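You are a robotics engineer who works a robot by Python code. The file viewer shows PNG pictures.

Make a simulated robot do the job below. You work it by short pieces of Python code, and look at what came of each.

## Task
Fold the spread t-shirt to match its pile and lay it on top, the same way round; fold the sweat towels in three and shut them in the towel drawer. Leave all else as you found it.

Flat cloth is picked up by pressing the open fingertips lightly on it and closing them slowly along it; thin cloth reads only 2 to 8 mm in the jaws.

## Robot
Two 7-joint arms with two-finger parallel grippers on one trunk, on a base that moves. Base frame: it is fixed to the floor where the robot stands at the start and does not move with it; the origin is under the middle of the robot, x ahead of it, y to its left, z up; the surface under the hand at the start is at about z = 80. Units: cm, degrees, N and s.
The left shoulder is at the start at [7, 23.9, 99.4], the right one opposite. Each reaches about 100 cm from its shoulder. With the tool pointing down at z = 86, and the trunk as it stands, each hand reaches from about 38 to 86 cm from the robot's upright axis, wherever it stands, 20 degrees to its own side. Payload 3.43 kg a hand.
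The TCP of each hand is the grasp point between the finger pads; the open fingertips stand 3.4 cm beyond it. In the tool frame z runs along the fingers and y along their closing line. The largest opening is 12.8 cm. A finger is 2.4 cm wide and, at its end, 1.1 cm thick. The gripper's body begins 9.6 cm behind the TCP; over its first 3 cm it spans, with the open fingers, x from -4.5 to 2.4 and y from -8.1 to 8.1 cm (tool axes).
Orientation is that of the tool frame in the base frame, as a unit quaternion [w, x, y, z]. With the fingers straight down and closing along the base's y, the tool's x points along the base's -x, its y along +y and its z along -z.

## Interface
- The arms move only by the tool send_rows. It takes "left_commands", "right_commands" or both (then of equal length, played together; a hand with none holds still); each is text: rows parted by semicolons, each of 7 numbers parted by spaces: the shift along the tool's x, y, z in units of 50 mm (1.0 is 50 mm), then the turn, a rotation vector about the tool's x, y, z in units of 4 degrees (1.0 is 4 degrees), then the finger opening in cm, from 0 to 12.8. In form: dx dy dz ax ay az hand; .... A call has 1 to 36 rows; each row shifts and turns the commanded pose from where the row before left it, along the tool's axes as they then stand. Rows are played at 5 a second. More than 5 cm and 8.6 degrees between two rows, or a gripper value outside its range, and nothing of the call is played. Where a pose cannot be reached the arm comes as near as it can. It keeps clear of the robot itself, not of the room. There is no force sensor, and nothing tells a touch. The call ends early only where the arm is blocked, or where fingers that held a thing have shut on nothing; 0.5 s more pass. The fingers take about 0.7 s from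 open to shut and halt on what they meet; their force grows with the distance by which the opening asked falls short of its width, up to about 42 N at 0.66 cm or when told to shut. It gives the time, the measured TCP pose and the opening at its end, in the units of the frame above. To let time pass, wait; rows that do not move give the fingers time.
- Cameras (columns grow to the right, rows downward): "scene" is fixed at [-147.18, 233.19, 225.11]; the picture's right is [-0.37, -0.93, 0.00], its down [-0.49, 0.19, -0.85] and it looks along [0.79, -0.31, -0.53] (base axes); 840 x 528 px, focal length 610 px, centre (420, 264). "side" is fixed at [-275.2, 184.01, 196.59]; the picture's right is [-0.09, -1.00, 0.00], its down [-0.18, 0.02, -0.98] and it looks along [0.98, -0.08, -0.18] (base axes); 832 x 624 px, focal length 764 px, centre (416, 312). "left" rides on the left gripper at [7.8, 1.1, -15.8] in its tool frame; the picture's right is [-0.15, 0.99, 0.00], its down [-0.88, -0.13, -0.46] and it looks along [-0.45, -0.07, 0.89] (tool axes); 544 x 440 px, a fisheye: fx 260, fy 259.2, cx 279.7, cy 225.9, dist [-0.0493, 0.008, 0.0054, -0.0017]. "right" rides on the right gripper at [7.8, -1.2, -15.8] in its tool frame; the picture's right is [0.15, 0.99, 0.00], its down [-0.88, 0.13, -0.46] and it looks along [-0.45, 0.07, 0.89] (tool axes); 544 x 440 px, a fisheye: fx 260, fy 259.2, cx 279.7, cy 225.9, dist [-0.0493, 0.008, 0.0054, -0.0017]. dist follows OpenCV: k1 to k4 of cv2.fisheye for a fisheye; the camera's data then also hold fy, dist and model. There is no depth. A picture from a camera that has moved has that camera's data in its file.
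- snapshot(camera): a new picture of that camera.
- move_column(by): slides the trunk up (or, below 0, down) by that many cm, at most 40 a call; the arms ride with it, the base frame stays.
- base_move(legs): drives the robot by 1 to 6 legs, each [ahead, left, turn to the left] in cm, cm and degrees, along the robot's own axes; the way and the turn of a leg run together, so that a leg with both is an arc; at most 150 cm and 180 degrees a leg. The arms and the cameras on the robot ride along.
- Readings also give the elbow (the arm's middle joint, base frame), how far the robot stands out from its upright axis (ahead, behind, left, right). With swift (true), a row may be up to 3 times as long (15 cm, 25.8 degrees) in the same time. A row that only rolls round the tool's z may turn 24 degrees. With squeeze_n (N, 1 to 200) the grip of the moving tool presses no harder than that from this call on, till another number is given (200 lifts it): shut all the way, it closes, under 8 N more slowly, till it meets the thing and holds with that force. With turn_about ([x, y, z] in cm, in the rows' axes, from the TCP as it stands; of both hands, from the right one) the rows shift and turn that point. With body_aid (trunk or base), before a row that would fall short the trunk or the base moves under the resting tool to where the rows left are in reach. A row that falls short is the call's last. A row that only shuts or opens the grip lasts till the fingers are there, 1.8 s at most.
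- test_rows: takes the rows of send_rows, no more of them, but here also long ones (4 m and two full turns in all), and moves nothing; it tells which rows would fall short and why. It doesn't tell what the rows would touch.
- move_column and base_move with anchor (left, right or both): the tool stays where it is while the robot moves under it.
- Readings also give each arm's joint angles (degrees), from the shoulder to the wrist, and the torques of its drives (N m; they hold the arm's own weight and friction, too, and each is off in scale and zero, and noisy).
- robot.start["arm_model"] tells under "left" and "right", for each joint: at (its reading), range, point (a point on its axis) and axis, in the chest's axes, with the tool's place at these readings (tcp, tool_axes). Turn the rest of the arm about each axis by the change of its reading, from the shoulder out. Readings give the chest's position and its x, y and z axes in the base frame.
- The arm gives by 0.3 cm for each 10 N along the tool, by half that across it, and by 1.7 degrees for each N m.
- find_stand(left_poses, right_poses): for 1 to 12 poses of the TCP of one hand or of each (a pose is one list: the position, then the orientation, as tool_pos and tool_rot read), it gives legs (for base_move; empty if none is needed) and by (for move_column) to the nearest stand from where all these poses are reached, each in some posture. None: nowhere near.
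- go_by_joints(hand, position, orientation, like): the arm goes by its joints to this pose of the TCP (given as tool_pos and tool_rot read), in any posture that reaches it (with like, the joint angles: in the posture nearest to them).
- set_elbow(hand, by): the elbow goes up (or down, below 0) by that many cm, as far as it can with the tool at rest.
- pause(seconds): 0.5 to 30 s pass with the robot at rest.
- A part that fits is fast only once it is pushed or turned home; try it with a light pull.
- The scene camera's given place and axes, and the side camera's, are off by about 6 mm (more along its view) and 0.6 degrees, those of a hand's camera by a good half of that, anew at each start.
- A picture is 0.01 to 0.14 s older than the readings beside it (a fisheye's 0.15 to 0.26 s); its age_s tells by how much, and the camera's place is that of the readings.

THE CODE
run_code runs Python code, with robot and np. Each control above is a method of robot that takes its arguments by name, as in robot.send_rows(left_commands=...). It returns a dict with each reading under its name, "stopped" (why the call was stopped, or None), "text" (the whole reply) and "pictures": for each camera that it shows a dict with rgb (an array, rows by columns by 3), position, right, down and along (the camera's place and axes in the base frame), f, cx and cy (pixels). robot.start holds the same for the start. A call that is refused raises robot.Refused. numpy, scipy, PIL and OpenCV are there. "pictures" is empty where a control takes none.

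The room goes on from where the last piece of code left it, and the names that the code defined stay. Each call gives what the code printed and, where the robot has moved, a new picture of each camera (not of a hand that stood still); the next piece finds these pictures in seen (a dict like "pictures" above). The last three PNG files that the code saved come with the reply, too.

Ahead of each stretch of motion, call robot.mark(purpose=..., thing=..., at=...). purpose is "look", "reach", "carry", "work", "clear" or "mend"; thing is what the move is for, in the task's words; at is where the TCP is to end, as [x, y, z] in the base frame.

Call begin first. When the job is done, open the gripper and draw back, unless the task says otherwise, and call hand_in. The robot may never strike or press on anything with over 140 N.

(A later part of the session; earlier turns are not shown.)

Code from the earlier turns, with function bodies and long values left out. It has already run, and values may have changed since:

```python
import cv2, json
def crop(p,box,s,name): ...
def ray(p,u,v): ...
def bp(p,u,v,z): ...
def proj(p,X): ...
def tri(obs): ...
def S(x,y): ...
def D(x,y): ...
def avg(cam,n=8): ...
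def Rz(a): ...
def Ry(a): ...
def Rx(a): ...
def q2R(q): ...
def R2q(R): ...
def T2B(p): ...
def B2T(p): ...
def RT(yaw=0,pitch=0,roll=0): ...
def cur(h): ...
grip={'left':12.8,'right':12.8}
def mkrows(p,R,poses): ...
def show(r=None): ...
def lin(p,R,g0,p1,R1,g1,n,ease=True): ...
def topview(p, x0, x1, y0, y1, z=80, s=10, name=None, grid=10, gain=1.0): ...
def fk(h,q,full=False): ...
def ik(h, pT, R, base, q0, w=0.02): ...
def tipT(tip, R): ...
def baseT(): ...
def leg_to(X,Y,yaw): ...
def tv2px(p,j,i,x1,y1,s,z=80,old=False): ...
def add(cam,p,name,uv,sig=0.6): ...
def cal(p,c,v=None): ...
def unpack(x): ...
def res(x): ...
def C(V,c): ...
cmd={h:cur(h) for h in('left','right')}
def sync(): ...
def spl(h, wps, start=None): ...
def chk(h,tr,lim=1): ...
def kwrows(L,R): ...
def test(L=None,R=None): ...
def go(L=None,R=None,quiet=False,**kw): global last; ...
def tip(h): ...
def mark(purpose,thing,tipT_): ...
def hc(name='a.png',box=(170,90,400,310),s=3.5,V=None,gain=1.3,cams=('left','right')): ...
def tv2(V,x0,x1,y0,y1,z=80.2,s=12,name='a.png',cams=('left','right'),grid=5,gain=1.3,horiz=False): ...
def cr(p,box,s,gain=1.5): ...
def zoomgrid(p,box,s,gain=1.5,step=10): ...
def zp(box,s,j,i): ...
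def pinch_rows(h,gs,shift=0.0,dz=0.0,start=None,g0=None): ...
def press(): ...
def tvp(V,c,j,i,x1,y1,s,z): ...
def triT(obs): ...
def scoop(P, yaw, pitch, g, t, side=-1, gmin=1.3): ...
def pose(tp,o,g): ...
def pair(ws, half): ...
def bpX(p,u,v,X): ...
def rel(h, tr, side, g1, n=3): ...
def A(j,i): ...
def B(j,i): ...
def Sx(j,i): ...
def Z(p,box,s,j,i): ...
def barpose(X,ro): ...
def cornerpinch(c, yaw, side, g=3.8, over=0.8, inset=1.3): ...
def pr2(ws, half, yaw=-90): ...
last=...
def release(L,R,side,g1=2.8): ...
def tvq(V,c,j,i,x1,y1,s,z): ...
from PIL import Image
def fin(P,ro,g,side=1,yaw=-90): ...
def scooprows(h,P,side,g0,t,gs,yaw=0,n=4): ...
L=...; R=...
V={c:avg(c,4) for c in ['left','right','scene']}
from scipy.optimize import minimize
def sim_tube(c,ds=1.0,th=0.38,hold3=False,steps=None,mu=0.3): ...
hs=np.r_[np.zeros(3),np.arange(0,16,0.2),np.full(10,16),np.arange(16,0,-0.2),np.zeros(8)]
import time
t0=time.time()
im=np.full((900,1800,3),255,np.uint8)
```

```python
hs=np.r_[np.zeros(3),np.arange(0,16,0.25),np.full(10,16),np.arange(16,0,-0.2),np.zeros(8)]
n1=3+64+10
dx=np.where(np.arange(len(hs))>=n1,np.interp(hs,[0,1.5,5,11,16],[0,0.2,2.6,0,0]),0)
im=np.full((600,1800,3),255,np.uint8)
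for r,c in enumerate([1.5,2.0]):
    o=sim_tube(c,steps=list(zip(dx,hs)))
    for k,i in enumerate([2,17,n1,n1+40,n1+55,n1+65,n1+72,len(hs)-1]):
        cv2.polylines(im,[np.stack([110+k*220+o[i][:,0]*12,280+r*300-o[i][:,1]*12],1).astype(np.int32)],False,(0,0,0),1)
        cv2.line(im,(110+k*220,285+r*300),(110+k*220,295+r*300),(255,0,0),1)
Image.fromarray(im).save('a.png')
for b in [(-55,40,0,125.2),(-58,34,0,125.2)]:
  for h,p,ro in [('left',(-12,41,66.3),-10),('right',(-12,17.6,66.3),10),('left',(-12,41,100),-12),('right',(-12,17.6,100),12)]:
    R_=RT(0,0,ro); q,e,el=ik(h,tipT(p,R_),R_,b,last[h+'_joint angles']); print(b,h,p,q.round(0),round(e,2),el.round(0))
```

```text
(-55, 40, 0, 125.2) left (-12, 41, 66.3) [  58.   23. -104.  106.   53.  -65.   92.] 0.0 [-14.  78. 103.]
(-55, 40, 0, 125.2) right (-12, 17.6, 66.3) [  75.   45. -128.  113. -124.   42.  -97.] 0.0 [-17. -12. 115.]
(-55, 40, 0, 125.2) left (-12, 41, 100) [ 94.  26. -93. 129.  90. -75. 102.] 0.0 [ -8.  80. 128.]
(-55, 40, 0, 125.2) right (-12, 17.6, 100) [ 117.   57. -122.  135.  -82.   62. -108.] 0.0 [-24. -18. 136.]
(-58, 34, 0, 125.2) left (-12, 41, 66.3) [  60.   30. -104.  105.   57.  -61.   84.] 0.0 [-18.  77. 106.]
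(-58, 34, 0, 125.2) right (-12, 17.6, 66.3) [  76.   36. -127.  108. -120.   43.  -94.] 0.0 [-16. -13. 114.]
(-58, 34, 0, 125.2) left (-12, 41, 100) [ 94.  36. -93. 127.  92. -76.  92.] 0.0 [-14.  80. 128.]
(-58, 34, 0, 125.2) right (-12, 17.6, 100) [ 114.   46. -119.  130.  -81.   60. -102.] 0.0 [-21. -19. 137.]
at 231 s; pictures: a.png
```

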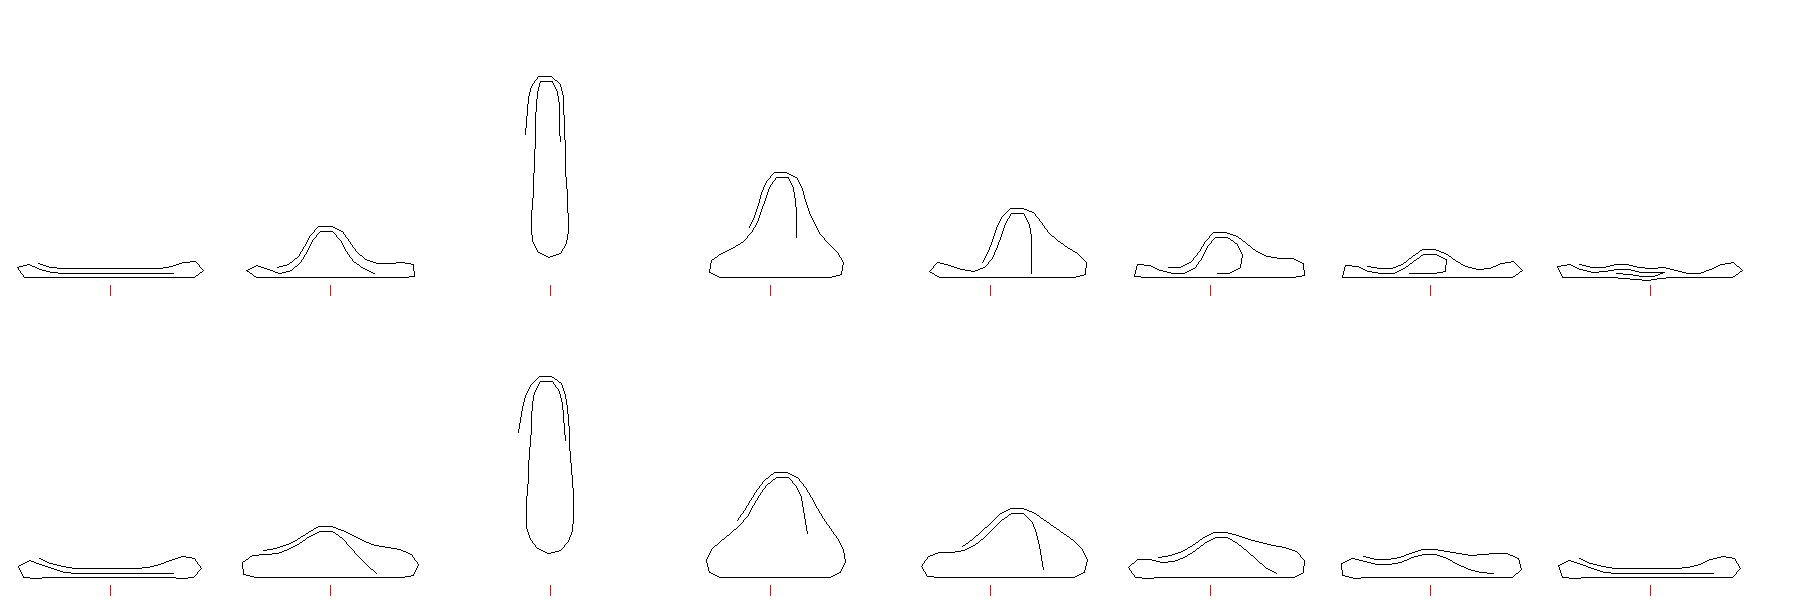

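```python
L=spl('left',[(7,(30.5,106.7,96),(0,0,-14),0),(5,(26.5,106.7,104.5),(0,0,-12),0)]);R=spl('right',[(7,(29.9,83.4,96),(0,0,14),0),(5,(26.5,83.35,104.5),(0,0,12),0)])
if test(L,R):
    mark('carry','white sweat towel',(-12,17.6,66)); go(L,R)
V={c:avg(c,4) for c in ['left','right','scene']}
hc('a.png',box=(20,60,540,320),s=1.8,V=V,gain=1.1)
Image.fromarray(cr(V['scene'],(490,135,620,235),8,1.3)).save('c.png')
```

```text
left 12 rows, max step [2.3 0.5]
right 12 rows, max step [2.2 0.5]
every row is in reach
left tip [ 26.55 106.69 104.31] err [ 0.06 -0.02 -0.19] rot err [ 0.1  0.1 -0.2] open 0.46 q [97.6, 42.2, -90.1, 120.1, 99.9, -79.8, 77.4] tq [24.39, -2.08, 8.53, -1.27, -0.16, -0.07, -0.11]
right tip [ 26.55  83.38 104.36] err [ 0.07  0.03 -0.15] rot err [0.2 0.2 0.1] open 0.43 q [117.0, 36.6, -115.4, 119.8, -71.7, 60.7, -105.2] tq [22.8, -1.53, 9.92, -2.49, -0.06, 0.22, 0.08]
at 234 s; pictures: scene, right, left, side, a.png, c.png
```

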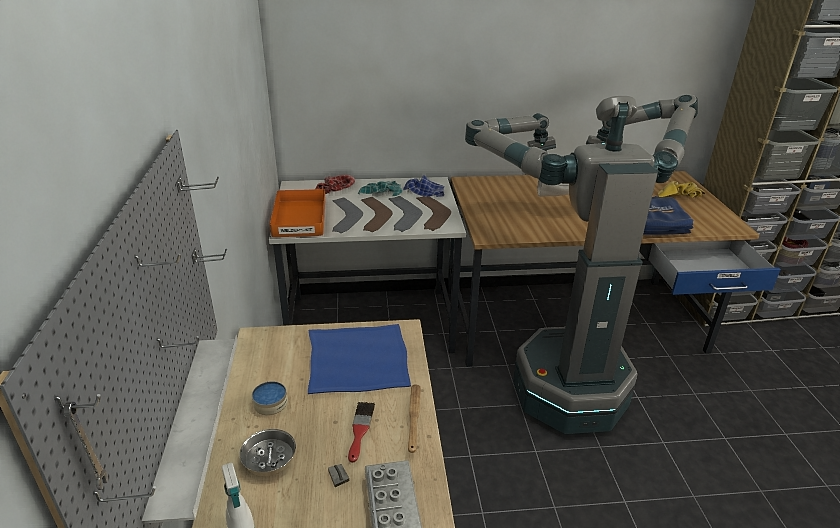

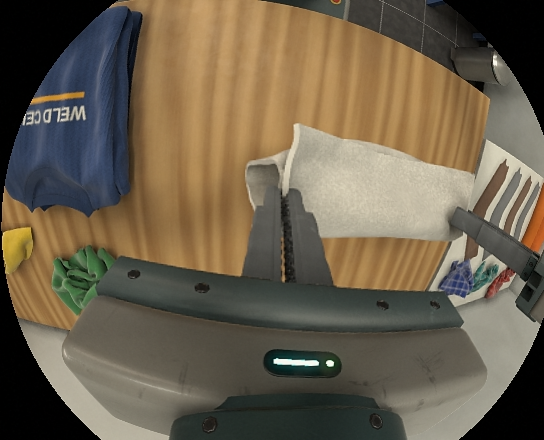

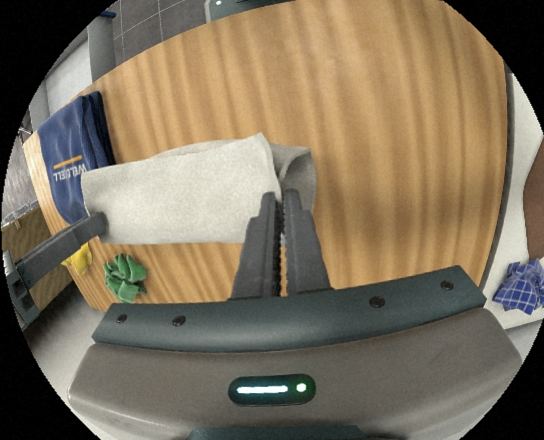

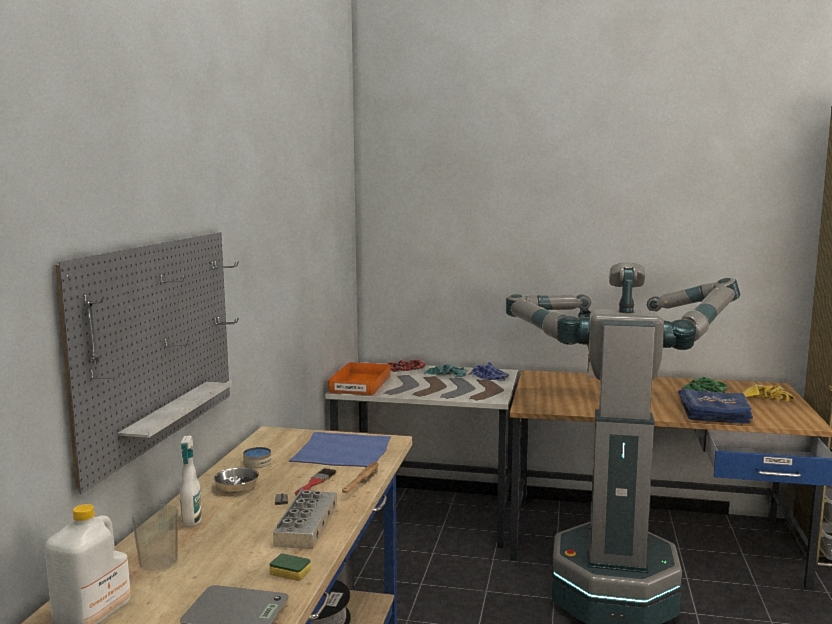

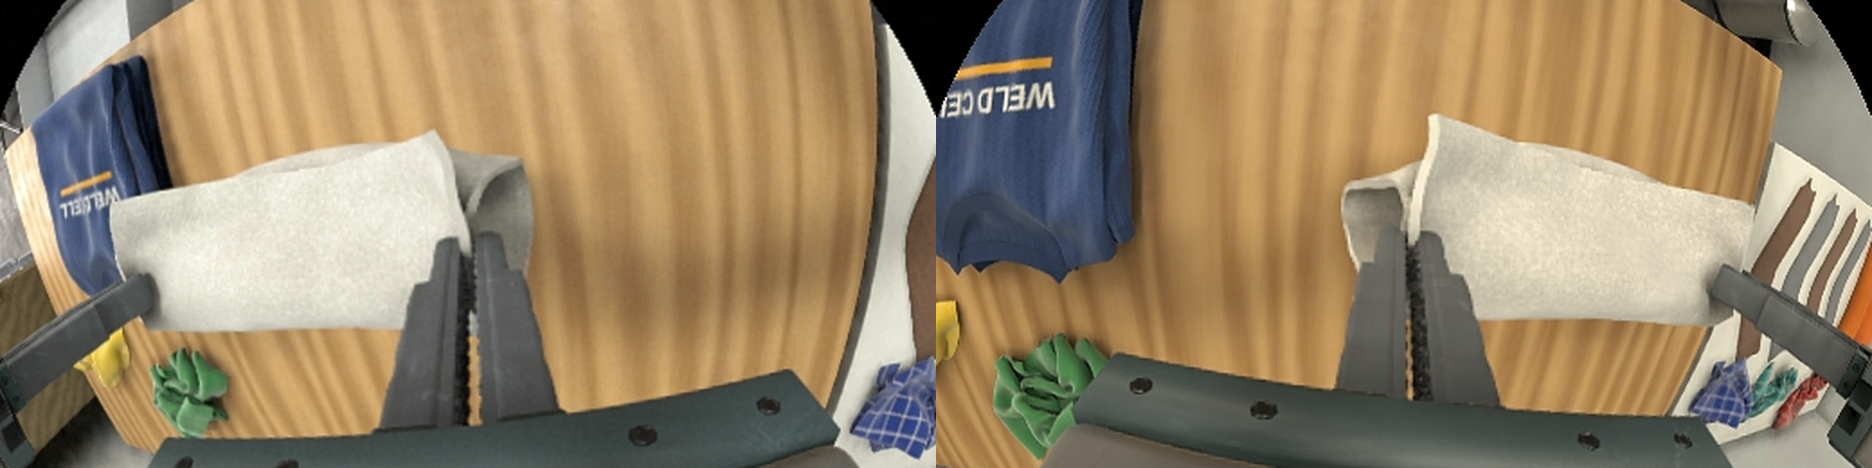

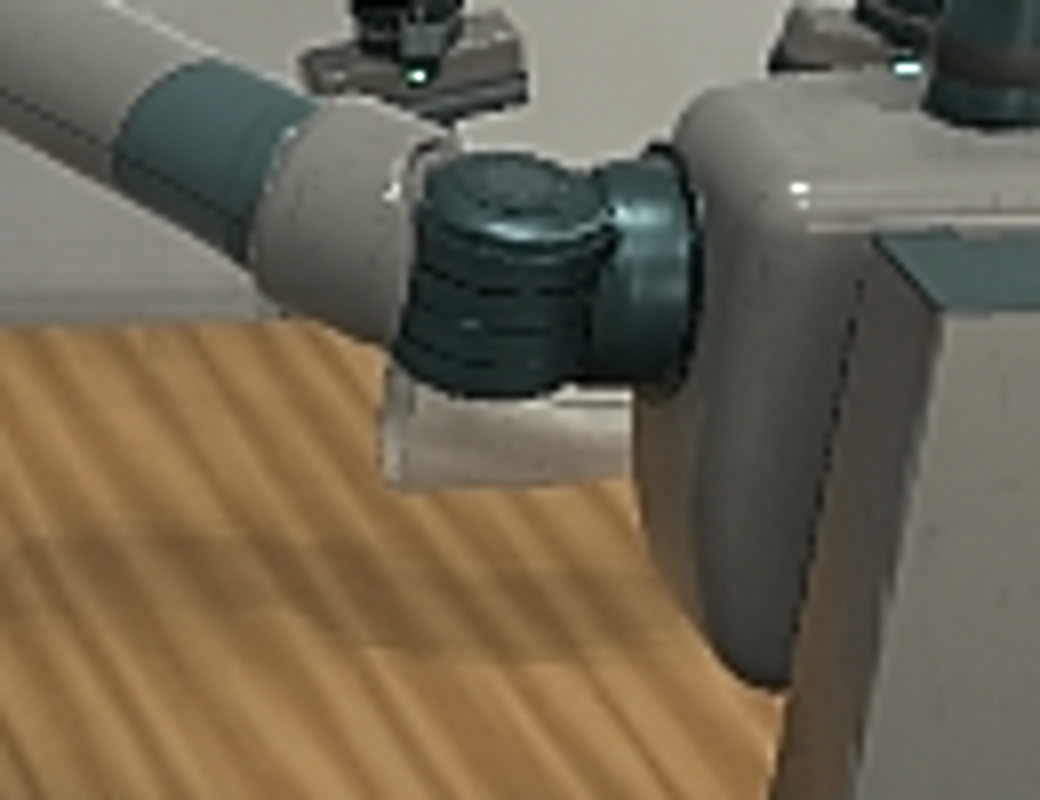

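```python
VG1=V
mark('carry','white sweat towel',(-12,17.6,66))
last=robot.base_move(legs=[leg_to(-57,36,0)]); sync(); show()
V={c:avg(c,4) for c in ['left','right','scene','side']}; VG2=V
tv2(V,-35,10,0,60,z=75.3,s=14,name='a.png',horiz=True,gain=1.1)
```

```text
left T [ -5.95  49.29 107.66] ypr [ -0.2  -0.  -11.8] open 0.46 q [97.7, 42.1, -90.2, 120.1, 99.8, -79.9, 77.6] elbT [-17.  86. 130.]
right T [ -6.07  24.61 107.73] ypr [-0.   0.3 12. ] open 0.43 q [117.2, 36.5, -115.5, 120.1, -72.1, 60.6, -104.7] elbT [-17. -11. 140.]
t 238.2 stopped None baseT [-57.3  36.2] 0.0 chest z 125.13
at 238 s; pictures: scene, right, left, side, a.png
```

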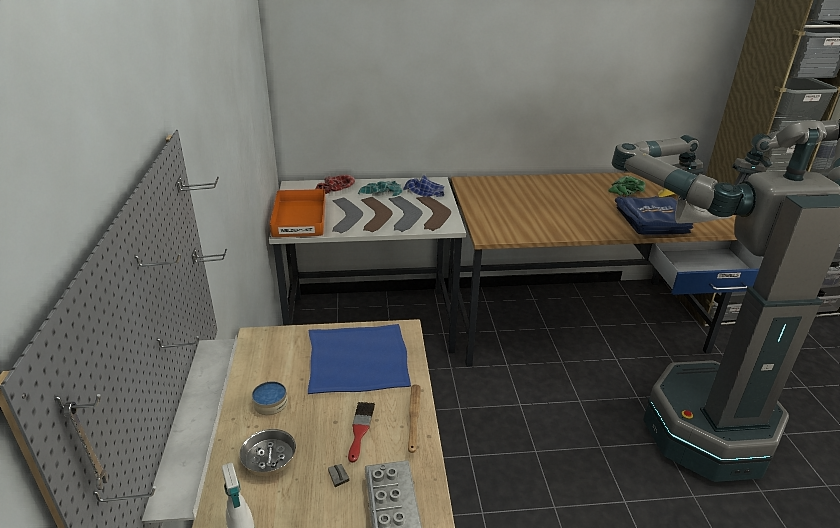

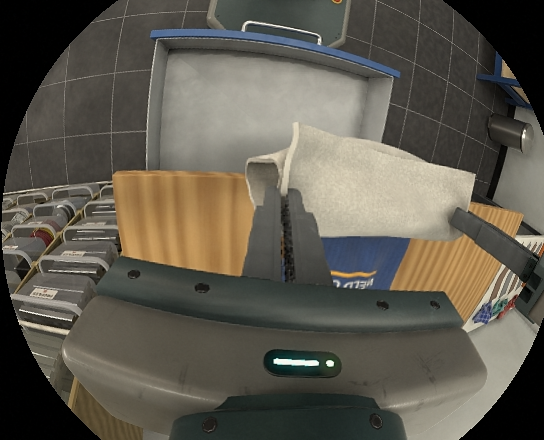

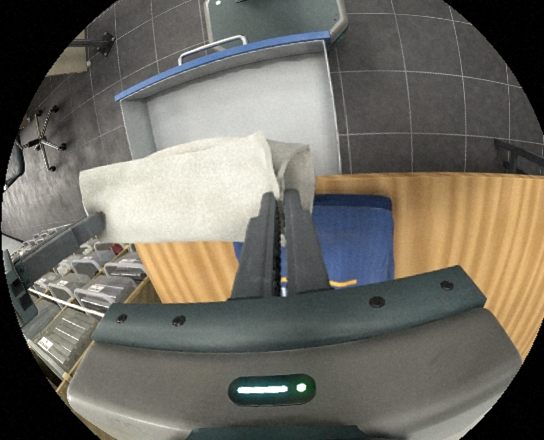

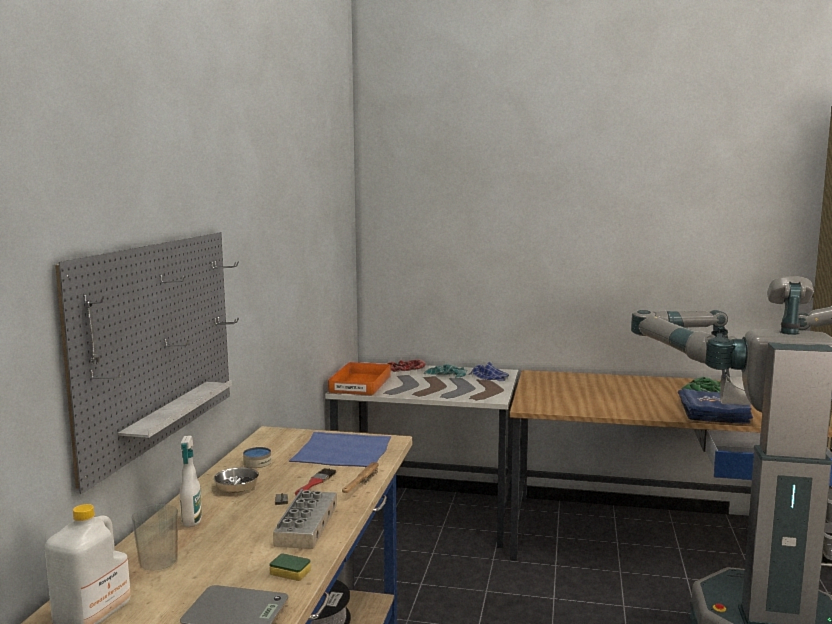

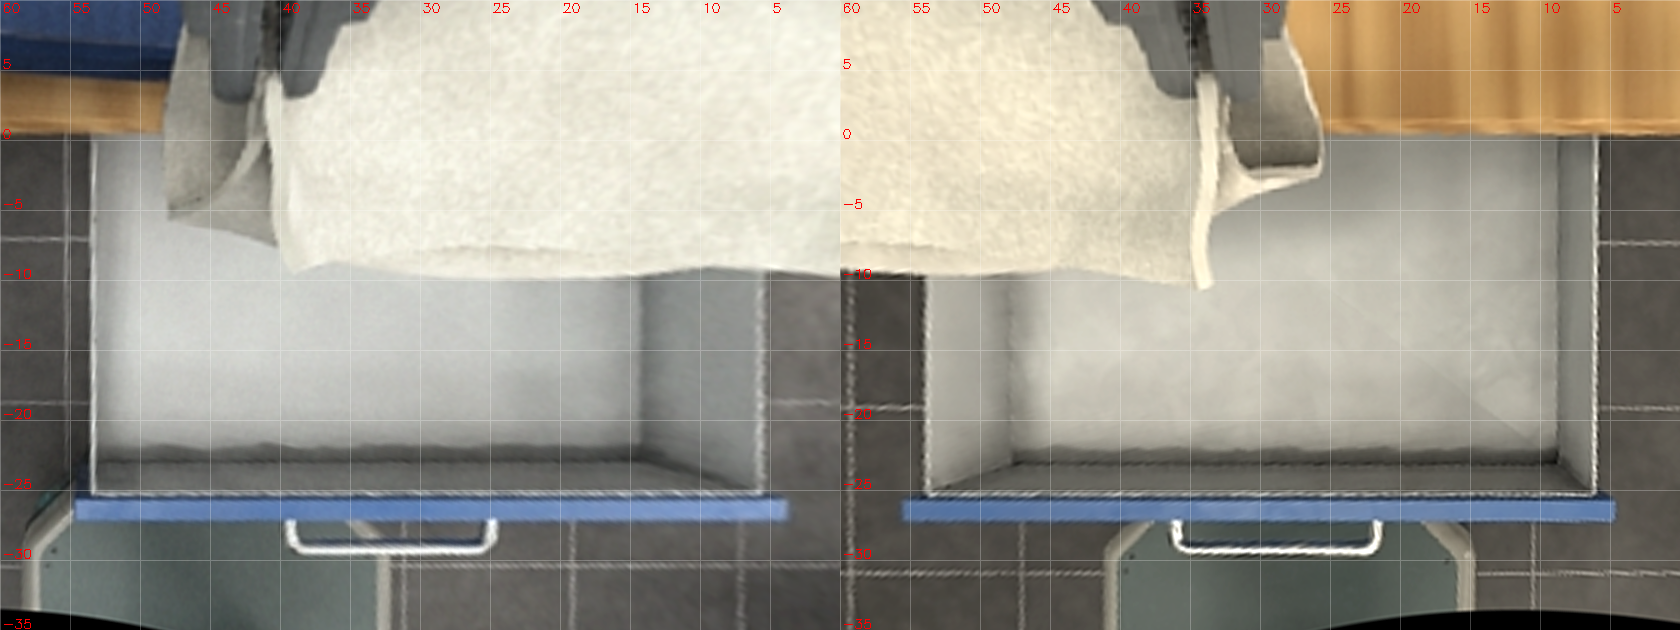

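```python
def pr0(ws,half,ro=12):
    # both hands at the short ends, closing along Y; ws: (rows,(X,Yc,z),pitch,opening)
    L=[(n,(c[0],c[1]+half,c[2]),(0,pi,-ro),g) for n,c,pi,g in ws];R=[(n,(c[0],c[1]-half,c[2]),(0,pi,ro),g) for n,c,pi,g in ws]
    return spl('left',L),spl('right',R)
L,R=pr0([(8,(-12.3,29.8,88),0,0),(5,(-12.5,29.7,79),0,0),(7,(-10.8,29.7,71.0),12,0)],11.67)
if test(L,R):
    mark('carry','white sweat towel',(-12.5,18,66.6)); go(L,R)
V={c:avg(c,4) for c in ['left','right','scene']}
hc('a.png',box=(20,60,540,320),s=1.8,V=V,gain=1.1)
Image.fromarray(cr(V['scene'],(640,215,790,305),8,1.3)).save('c.png')
```

```text
left 20 rows, max step [2.9 2.3]
right 20 rows, max step [2.9 2.3]
every row is in reach
left tip [-10.77  41.35  70.97] err [ 0.04 -0.02 -0.03] rot err [-0.   0.1 -0. ] open 0.45 q [64.7, 30.4, -108.8, 117.8, 40.2, -64.2, 99.9] tq [22.29, 1.3, 7.01, 4.79, -0.25, -0.06, -0.17]
right tip [-10.81  18.07  71.02] err [-0.    0.04  0.03] rot err [-0.   0.2  0.1] open 0.43 q [73.7, 45.2, -121.5, 121.5, -141.0, 50.7, -84.0] tq [20.2, 3.89, 7.61, 3.93, -0.26, 0.14, 0.09]
at 243 s; pictures: scene, right, left, side, a.png, c.png
```

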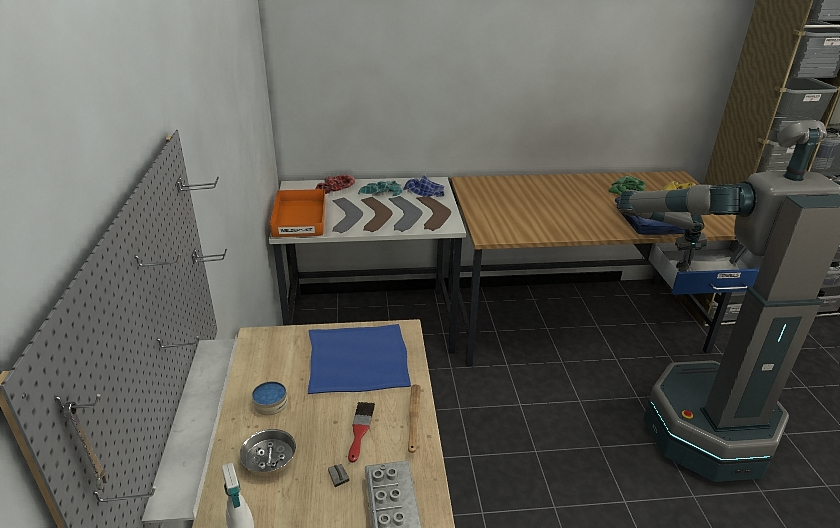

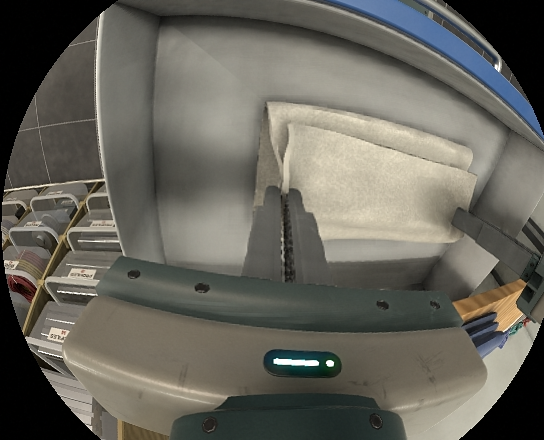

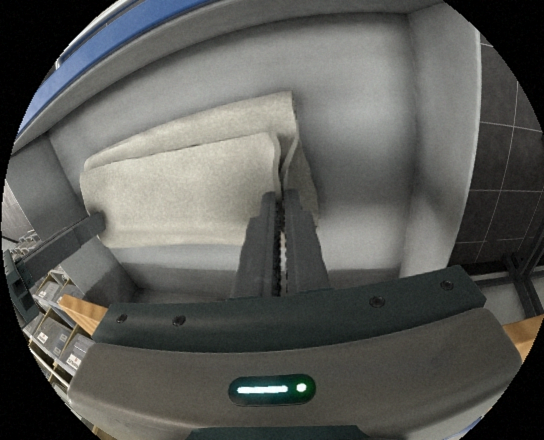

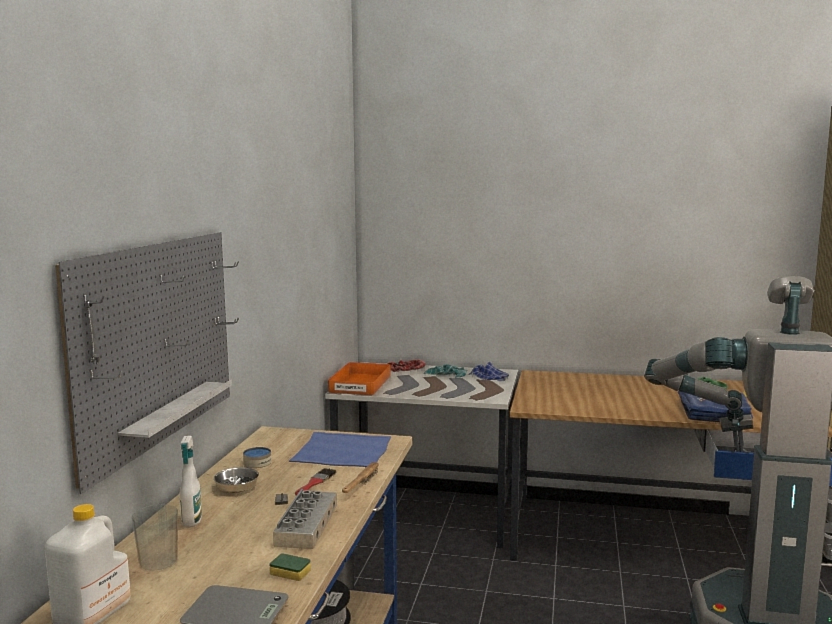

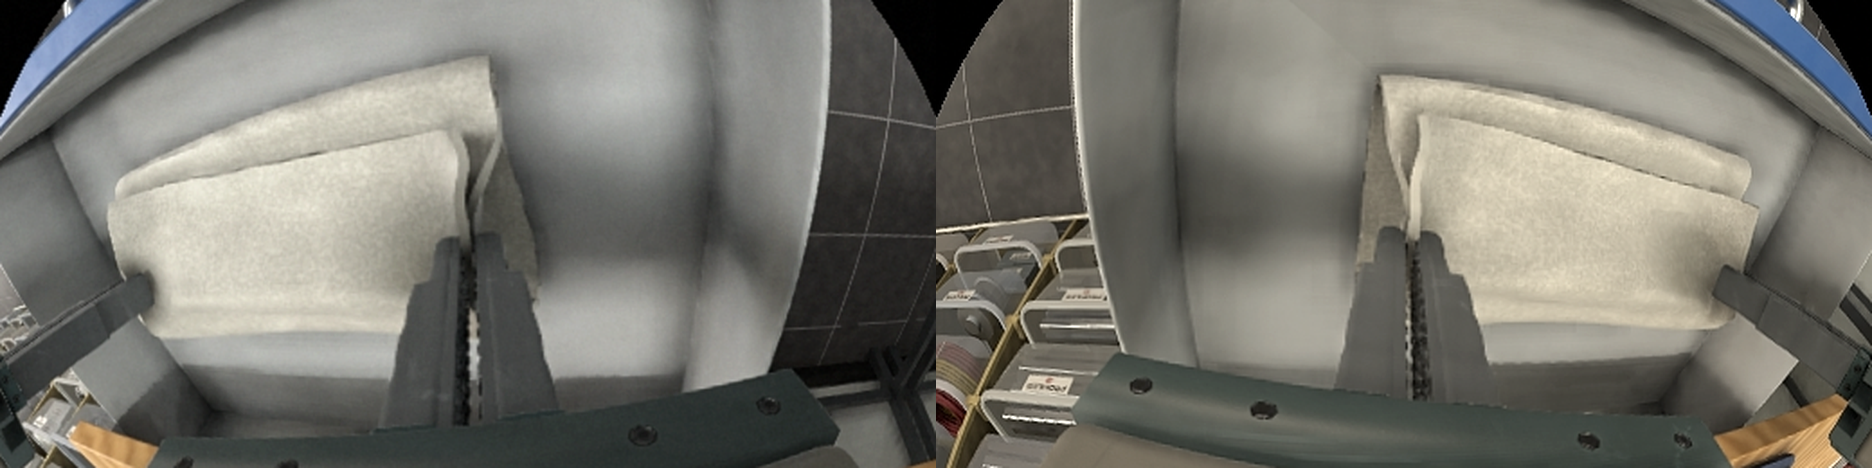

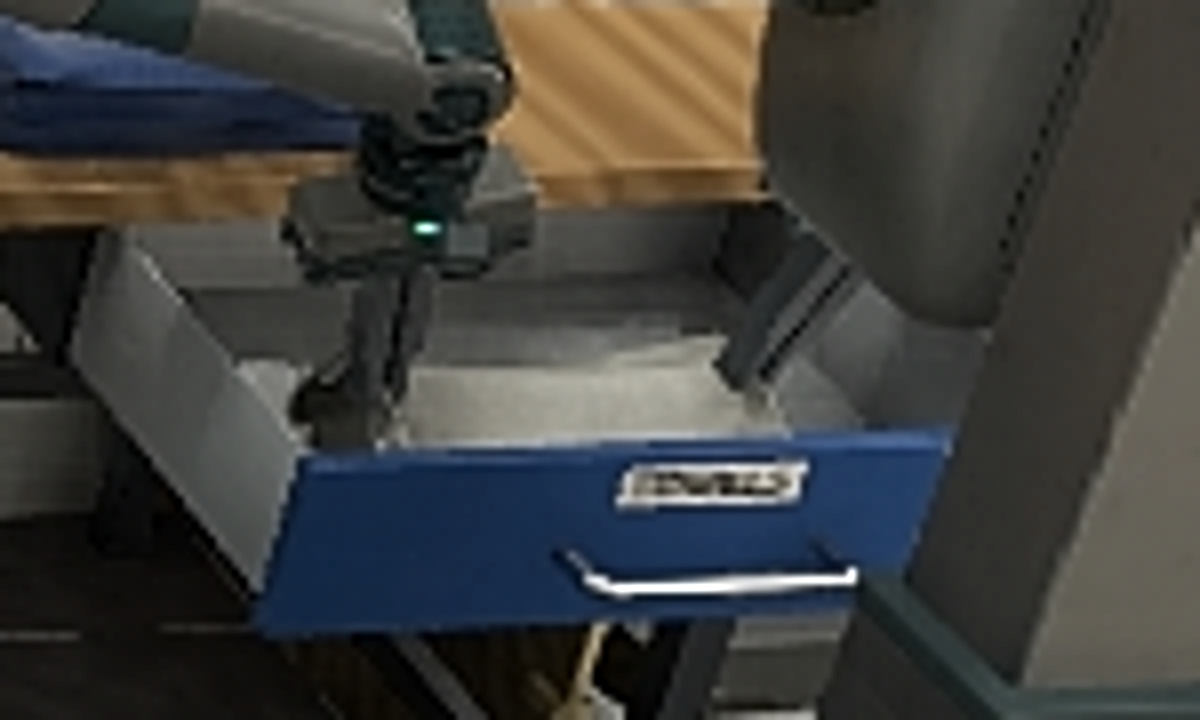

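```python
L,R=pr0([(6,(-12.5,29.7,66.9),0,0)],11.67,ro=10)
L+=rel('left',L,-1,3.8,4);R+=rel('right',R,1,3.8,4)
mark('carry','white sweat towel',(-12.5,18,66.9))
if test(L,R): go(L,R); print(press())
tl=tip('left');tr_=tip('right')
L=spl('left',[(5,tl+[0,0.3,7],(0,0,-6),3.8)]);R=spl('right',[(5,tr_+[0,-0.3,7],(0,0,6),3.8)])
mark('clear','white sweat towel',tr_+[0,0,7]); go(L,R)
V={c:avg(c,4) for c in ['left','right','scene']}
hc('a.png',box=(20,60,540,320),s=1.8,V=V,gain=1.1)
tv2(V,-28,3,8,52,z=66.3,s=20,name='b.png',horiz=True,gain=1.1)
```

```text
left 10 rows, max step [0.9 2.6]
right 10 rows, max step [0.9 2.6]
every row is in reach
left tip [-12.43  42.91  66.69] err [0.07 0.01 0.06] rot err [-0.1 -0.   0. ] open 3.78 q [64.6, 29.2, -110.3, 108.4, 55.9, -58.4, 90.0] tq [21.19, 1.66, 6.1, 3.81, -0.14, -0.23, -0.13]
right tip [-12.51  16.56  66.67] err [-0.    0.05  0.04] rot err [0.2 0.1 0. ] open 3.79 q [74.4, 41.6, -124.9, 111.4, -121.4, 44.7, -96.6] tq [20.66, 4.14, 6.92, 2.58, -0.08, 0.25, 0.07]
[np.float64(0.06), np.float64(0.04)]
left tip [-12.37  43.25  73.64] err [ 0.06  0.03 -0.05] rot err [0.2 0.  0.1] open 3.76 q [71.5, 28.7, -108.9, 115.6, 61.6, -67.6, 94.0] tq [23.43, -0.02, 7.63, 3.34, -0.09, 0.11, -0.14]
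right tip [-12.54  16.26  73.68] err [-0.01 -0.    0.01] rot err [ 0.   0.2 -0. ] open 3.77 q [81.8, 42.6, -123.8, 120.0, -117.4, 54.5, -93.4] tq [21.98, 1.67, 8.58, 2.86, -0.07, 0.04, 0.12]
at 248 s; pictures: scene, right, left, side, a.png, b.png
```

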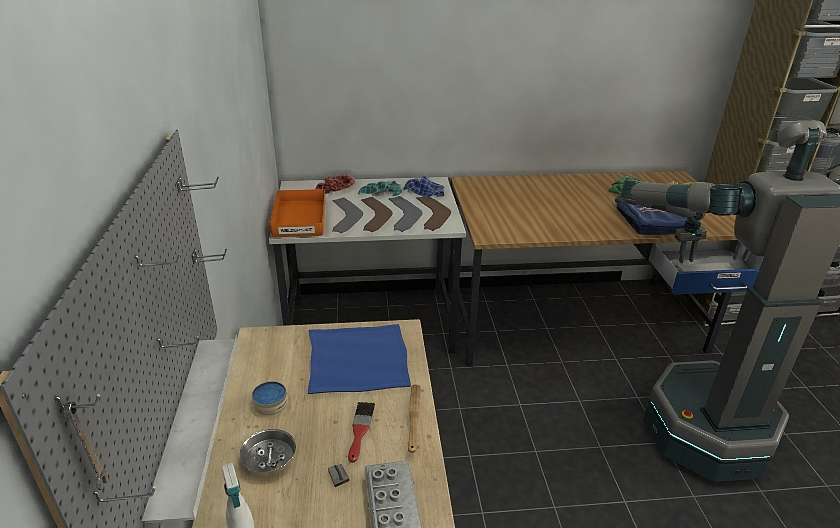

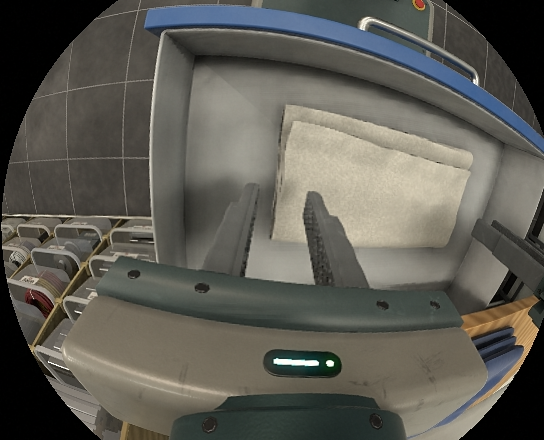

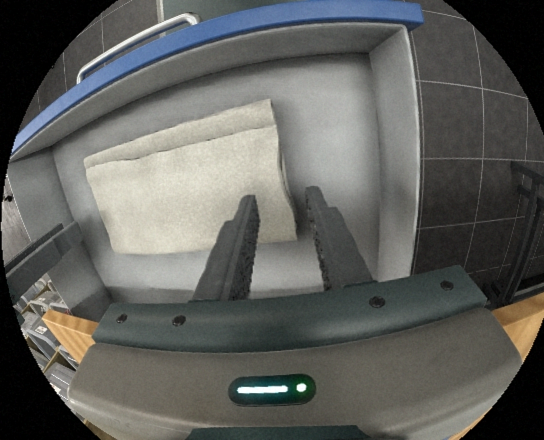

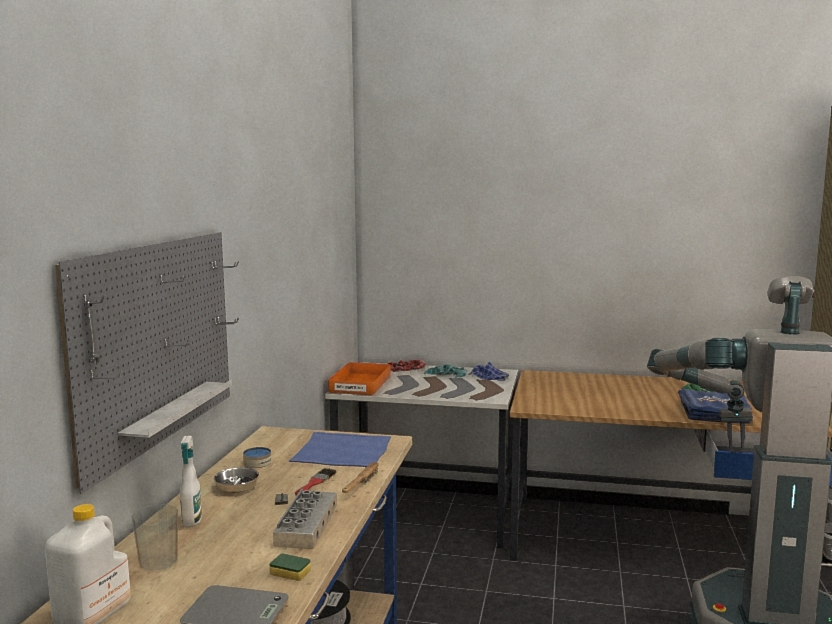

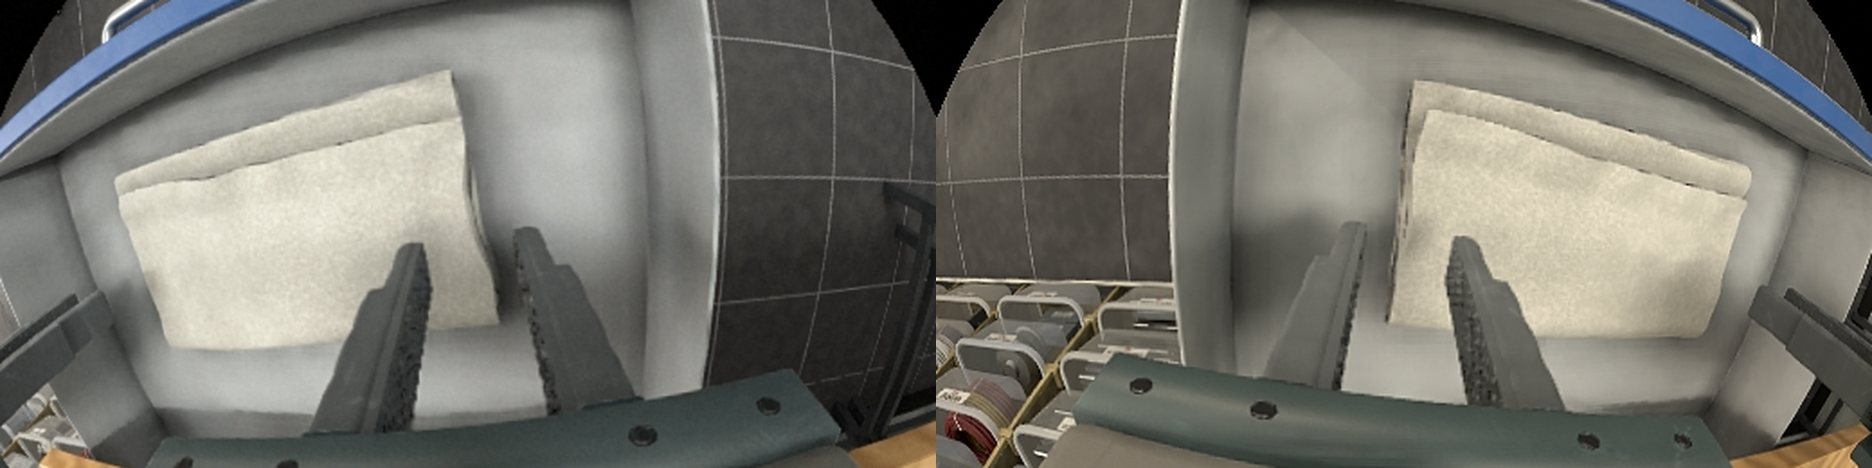

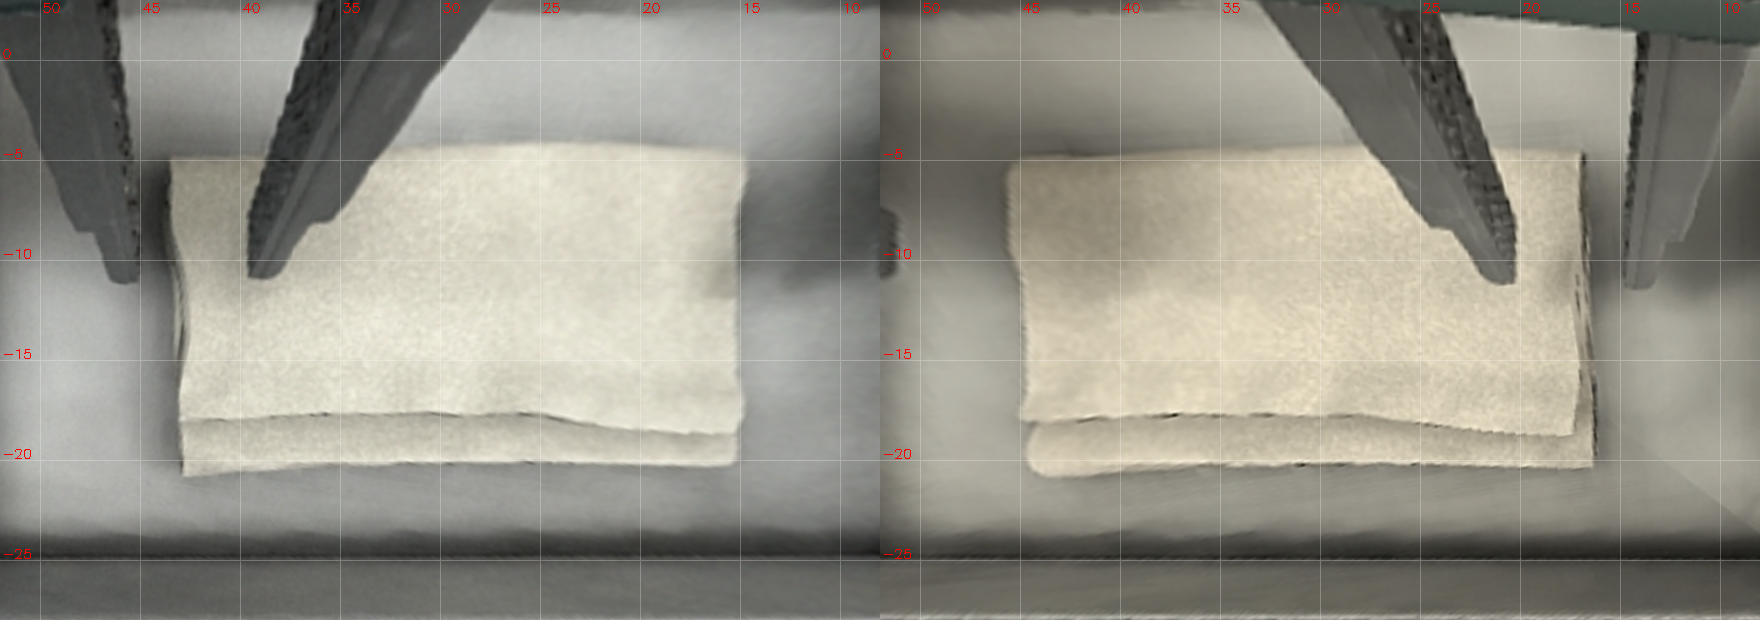

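```python
L=spl('left',[(6,(-11,42,90),(0,8,-2),3.8),(7,(1,33,104),(-15,22,-5),3.5)])
R=spl('right',[(6,(-11,15,90),(0,8,2),3.8),(7,(7,9,101),(0,22,0),3.5)])
if test(L,R):
    mark('reach','green sweat towel',(58,46,86)); go(L,R)
    b=baseT(); l1=leg_to(-35,71,0); l2=[26,2,0]
    last=robot.base_move(legs=[l1,l2]); sync(); show()
V={c:avg(c,8) for c in ['left','right','scene','side']}; VG3=V
tv2(V,38,76,0,64,z=82,s=14,name='a.png',horiz=True,gain=1.2)
```

```text
left 13 rows, max step [3.4 3.9]
right 13 rows, max step [3.8 2.5]
every row is in reach
left tip [  1.07  32.94 103.98] err [ 0.08 -0.07 -0.02] rot err [ 0.2  0.  -0.1] open 3.46 q [97.9, 20.0, -92.8, 114.8, 75.7, -78.3, 80.9] tq [26.01, -1.14, 8.97, -1.32, -0.52, 0.11, -0.05]
right tip [  7.06   8.99 100.98] err [ 0.07 -0.01 -0.01] rot err [0.  0.3 0.1] open 3.47 q [110.5, 49.3, -115.8, 115.8, -103.3, 66.6, -110.7] tq [22.63, -2.68, 10.19, -1.05, -0.62, 0.06, 0.18]
left T [ 48.19  70.71 107.03] ypr [-15.1  21.8  -4.8] open 3.46 q [97.9, 20.0, -92.8, 114.7, 75.7, -78.2, 80.8] elbT [ 39. 109. 131.]
right T [ 54.04  46.1  104.08] ypr [ 0.1 21.8  0.1] open 3.47 q [110.5, 49.4, -115.8, 115.8, -103.5, 66.5, -110.6] elbT [ 27.  19. 134.]
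t 255.9 stopped None baseT [-9.1 73.5] 0.3 chest z 125.06
at 256 s; pictures: scene, right, left, side, a.png
```

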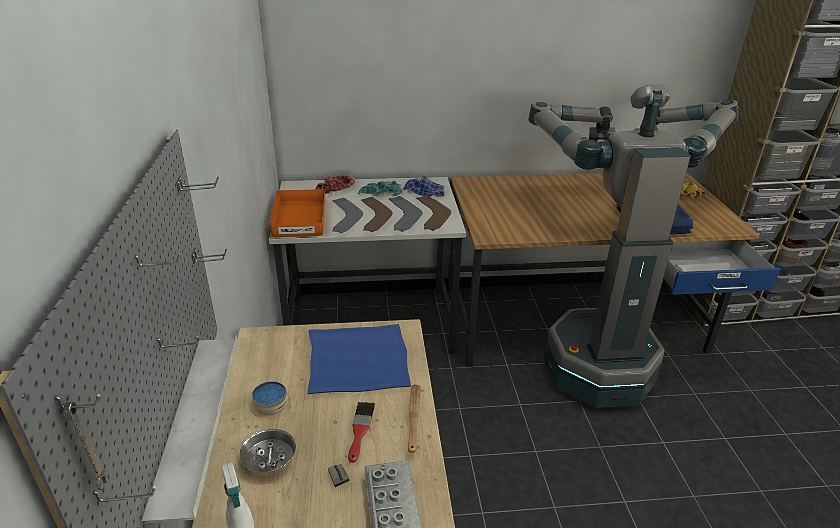

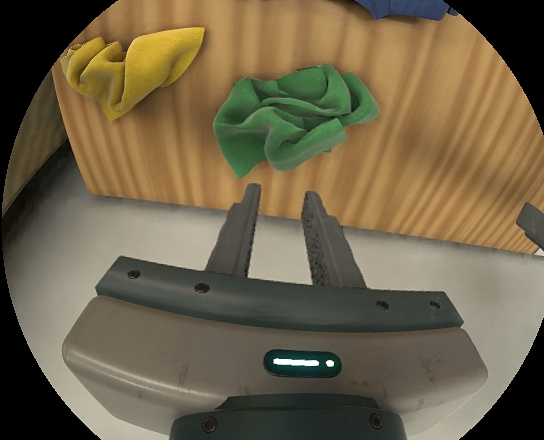

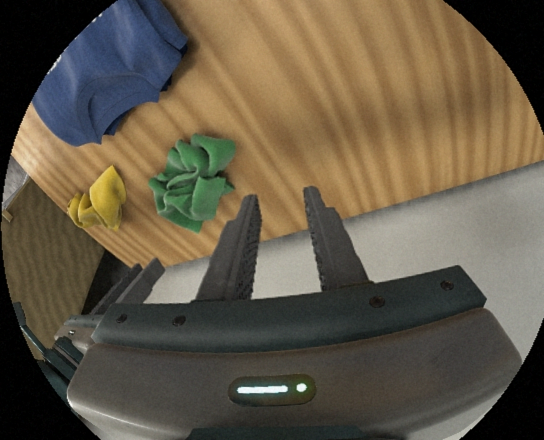

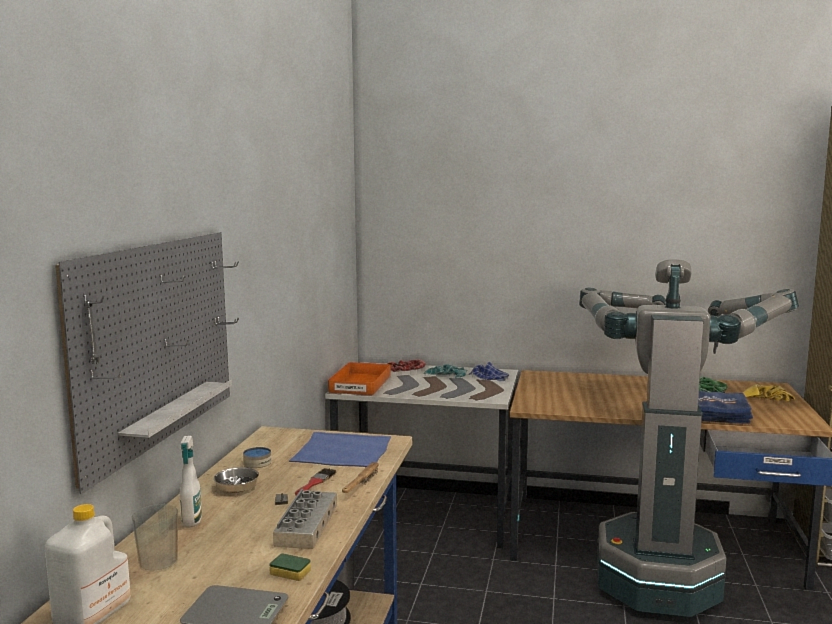

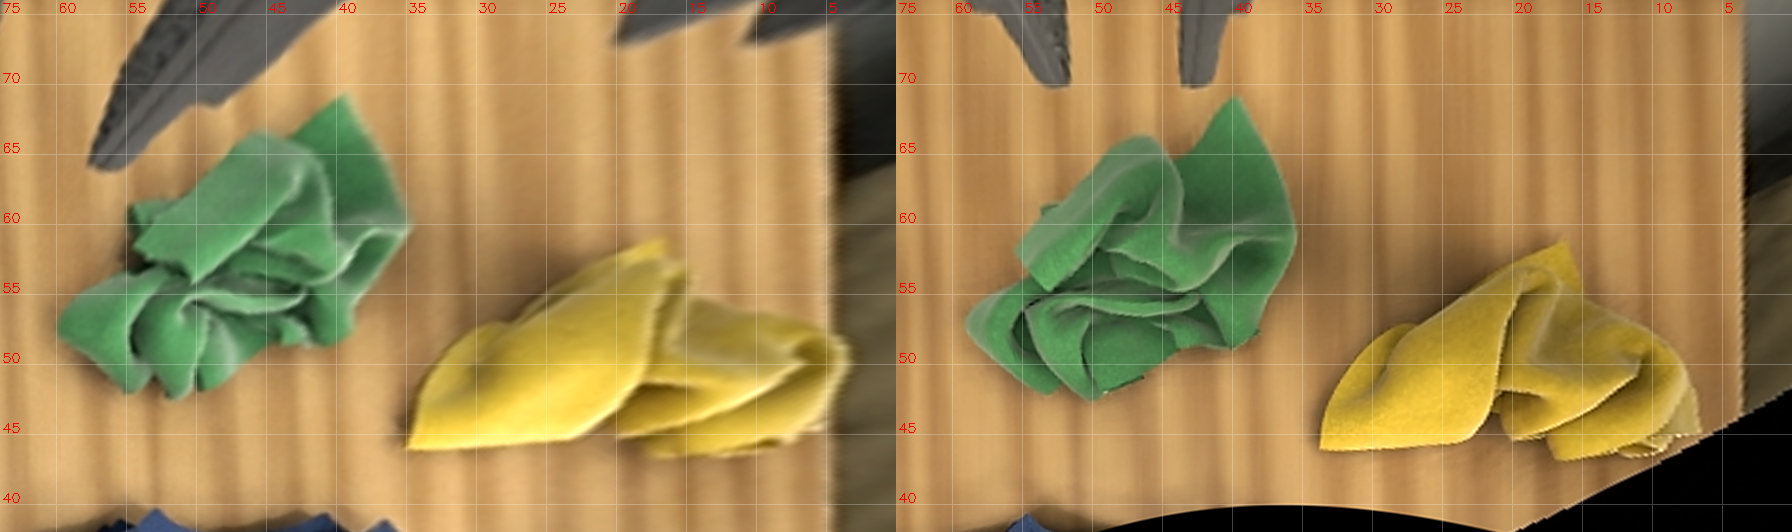

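```python
V={c:avg(c,24) for c in ['left','right']}; VG3.update(V)
bR=(205,50,395,190); bL=(140,125,245,240)
def enh(p,box,s,gain=1.6,gam=0.8):
    im=Image.fromarray(p['rgb']).crop(box); im=np.array(im.resize((int(im.width*s),int(im.height*s)),Image.LANCZOS)).astype(float)
    bl=cv2.GaussianBlur(im,(0,0),s*1.2); im=im+0.7*(im-bl)
    im=np.clip(255*(np.clip(im,0,255)*gain/255)**gam,0,255).astype(np.uint8).copy()
    for u in range(int(np.ceil(box[0]/10)*10),box[2],10):
        j=int((u+0.5-box[0])*s); cv2.line(im,(j,0),(j,8),(255,0,0),1); cv2.putText(im,str(u),(j+2,20),0,0.4,(255,0,0),1)
    for v in range(int(np.ceil(box[1]/10)*10),box[3],10):
        i=int((v+0.5-box[1])*s); cv2.line(im,(0,i),(8,i),(255,0,0),1); cv2.putText(im,str(v),(10,i+4),0,0.4,(255,0,0),1)
    return im
Image.fromarray(enh(V['right'],bR,8,1.4)).save('a.png');Image.fromarray(enh(V['left'],bL,9,1.15,0.9)).save('b.png')
Image.fromarray(enh(V['right'],(50,15,215,130),8,1.1,0.9)).save('c.png')
```

```text
at 256 s; pictures: a.png, b.png, c.png
```

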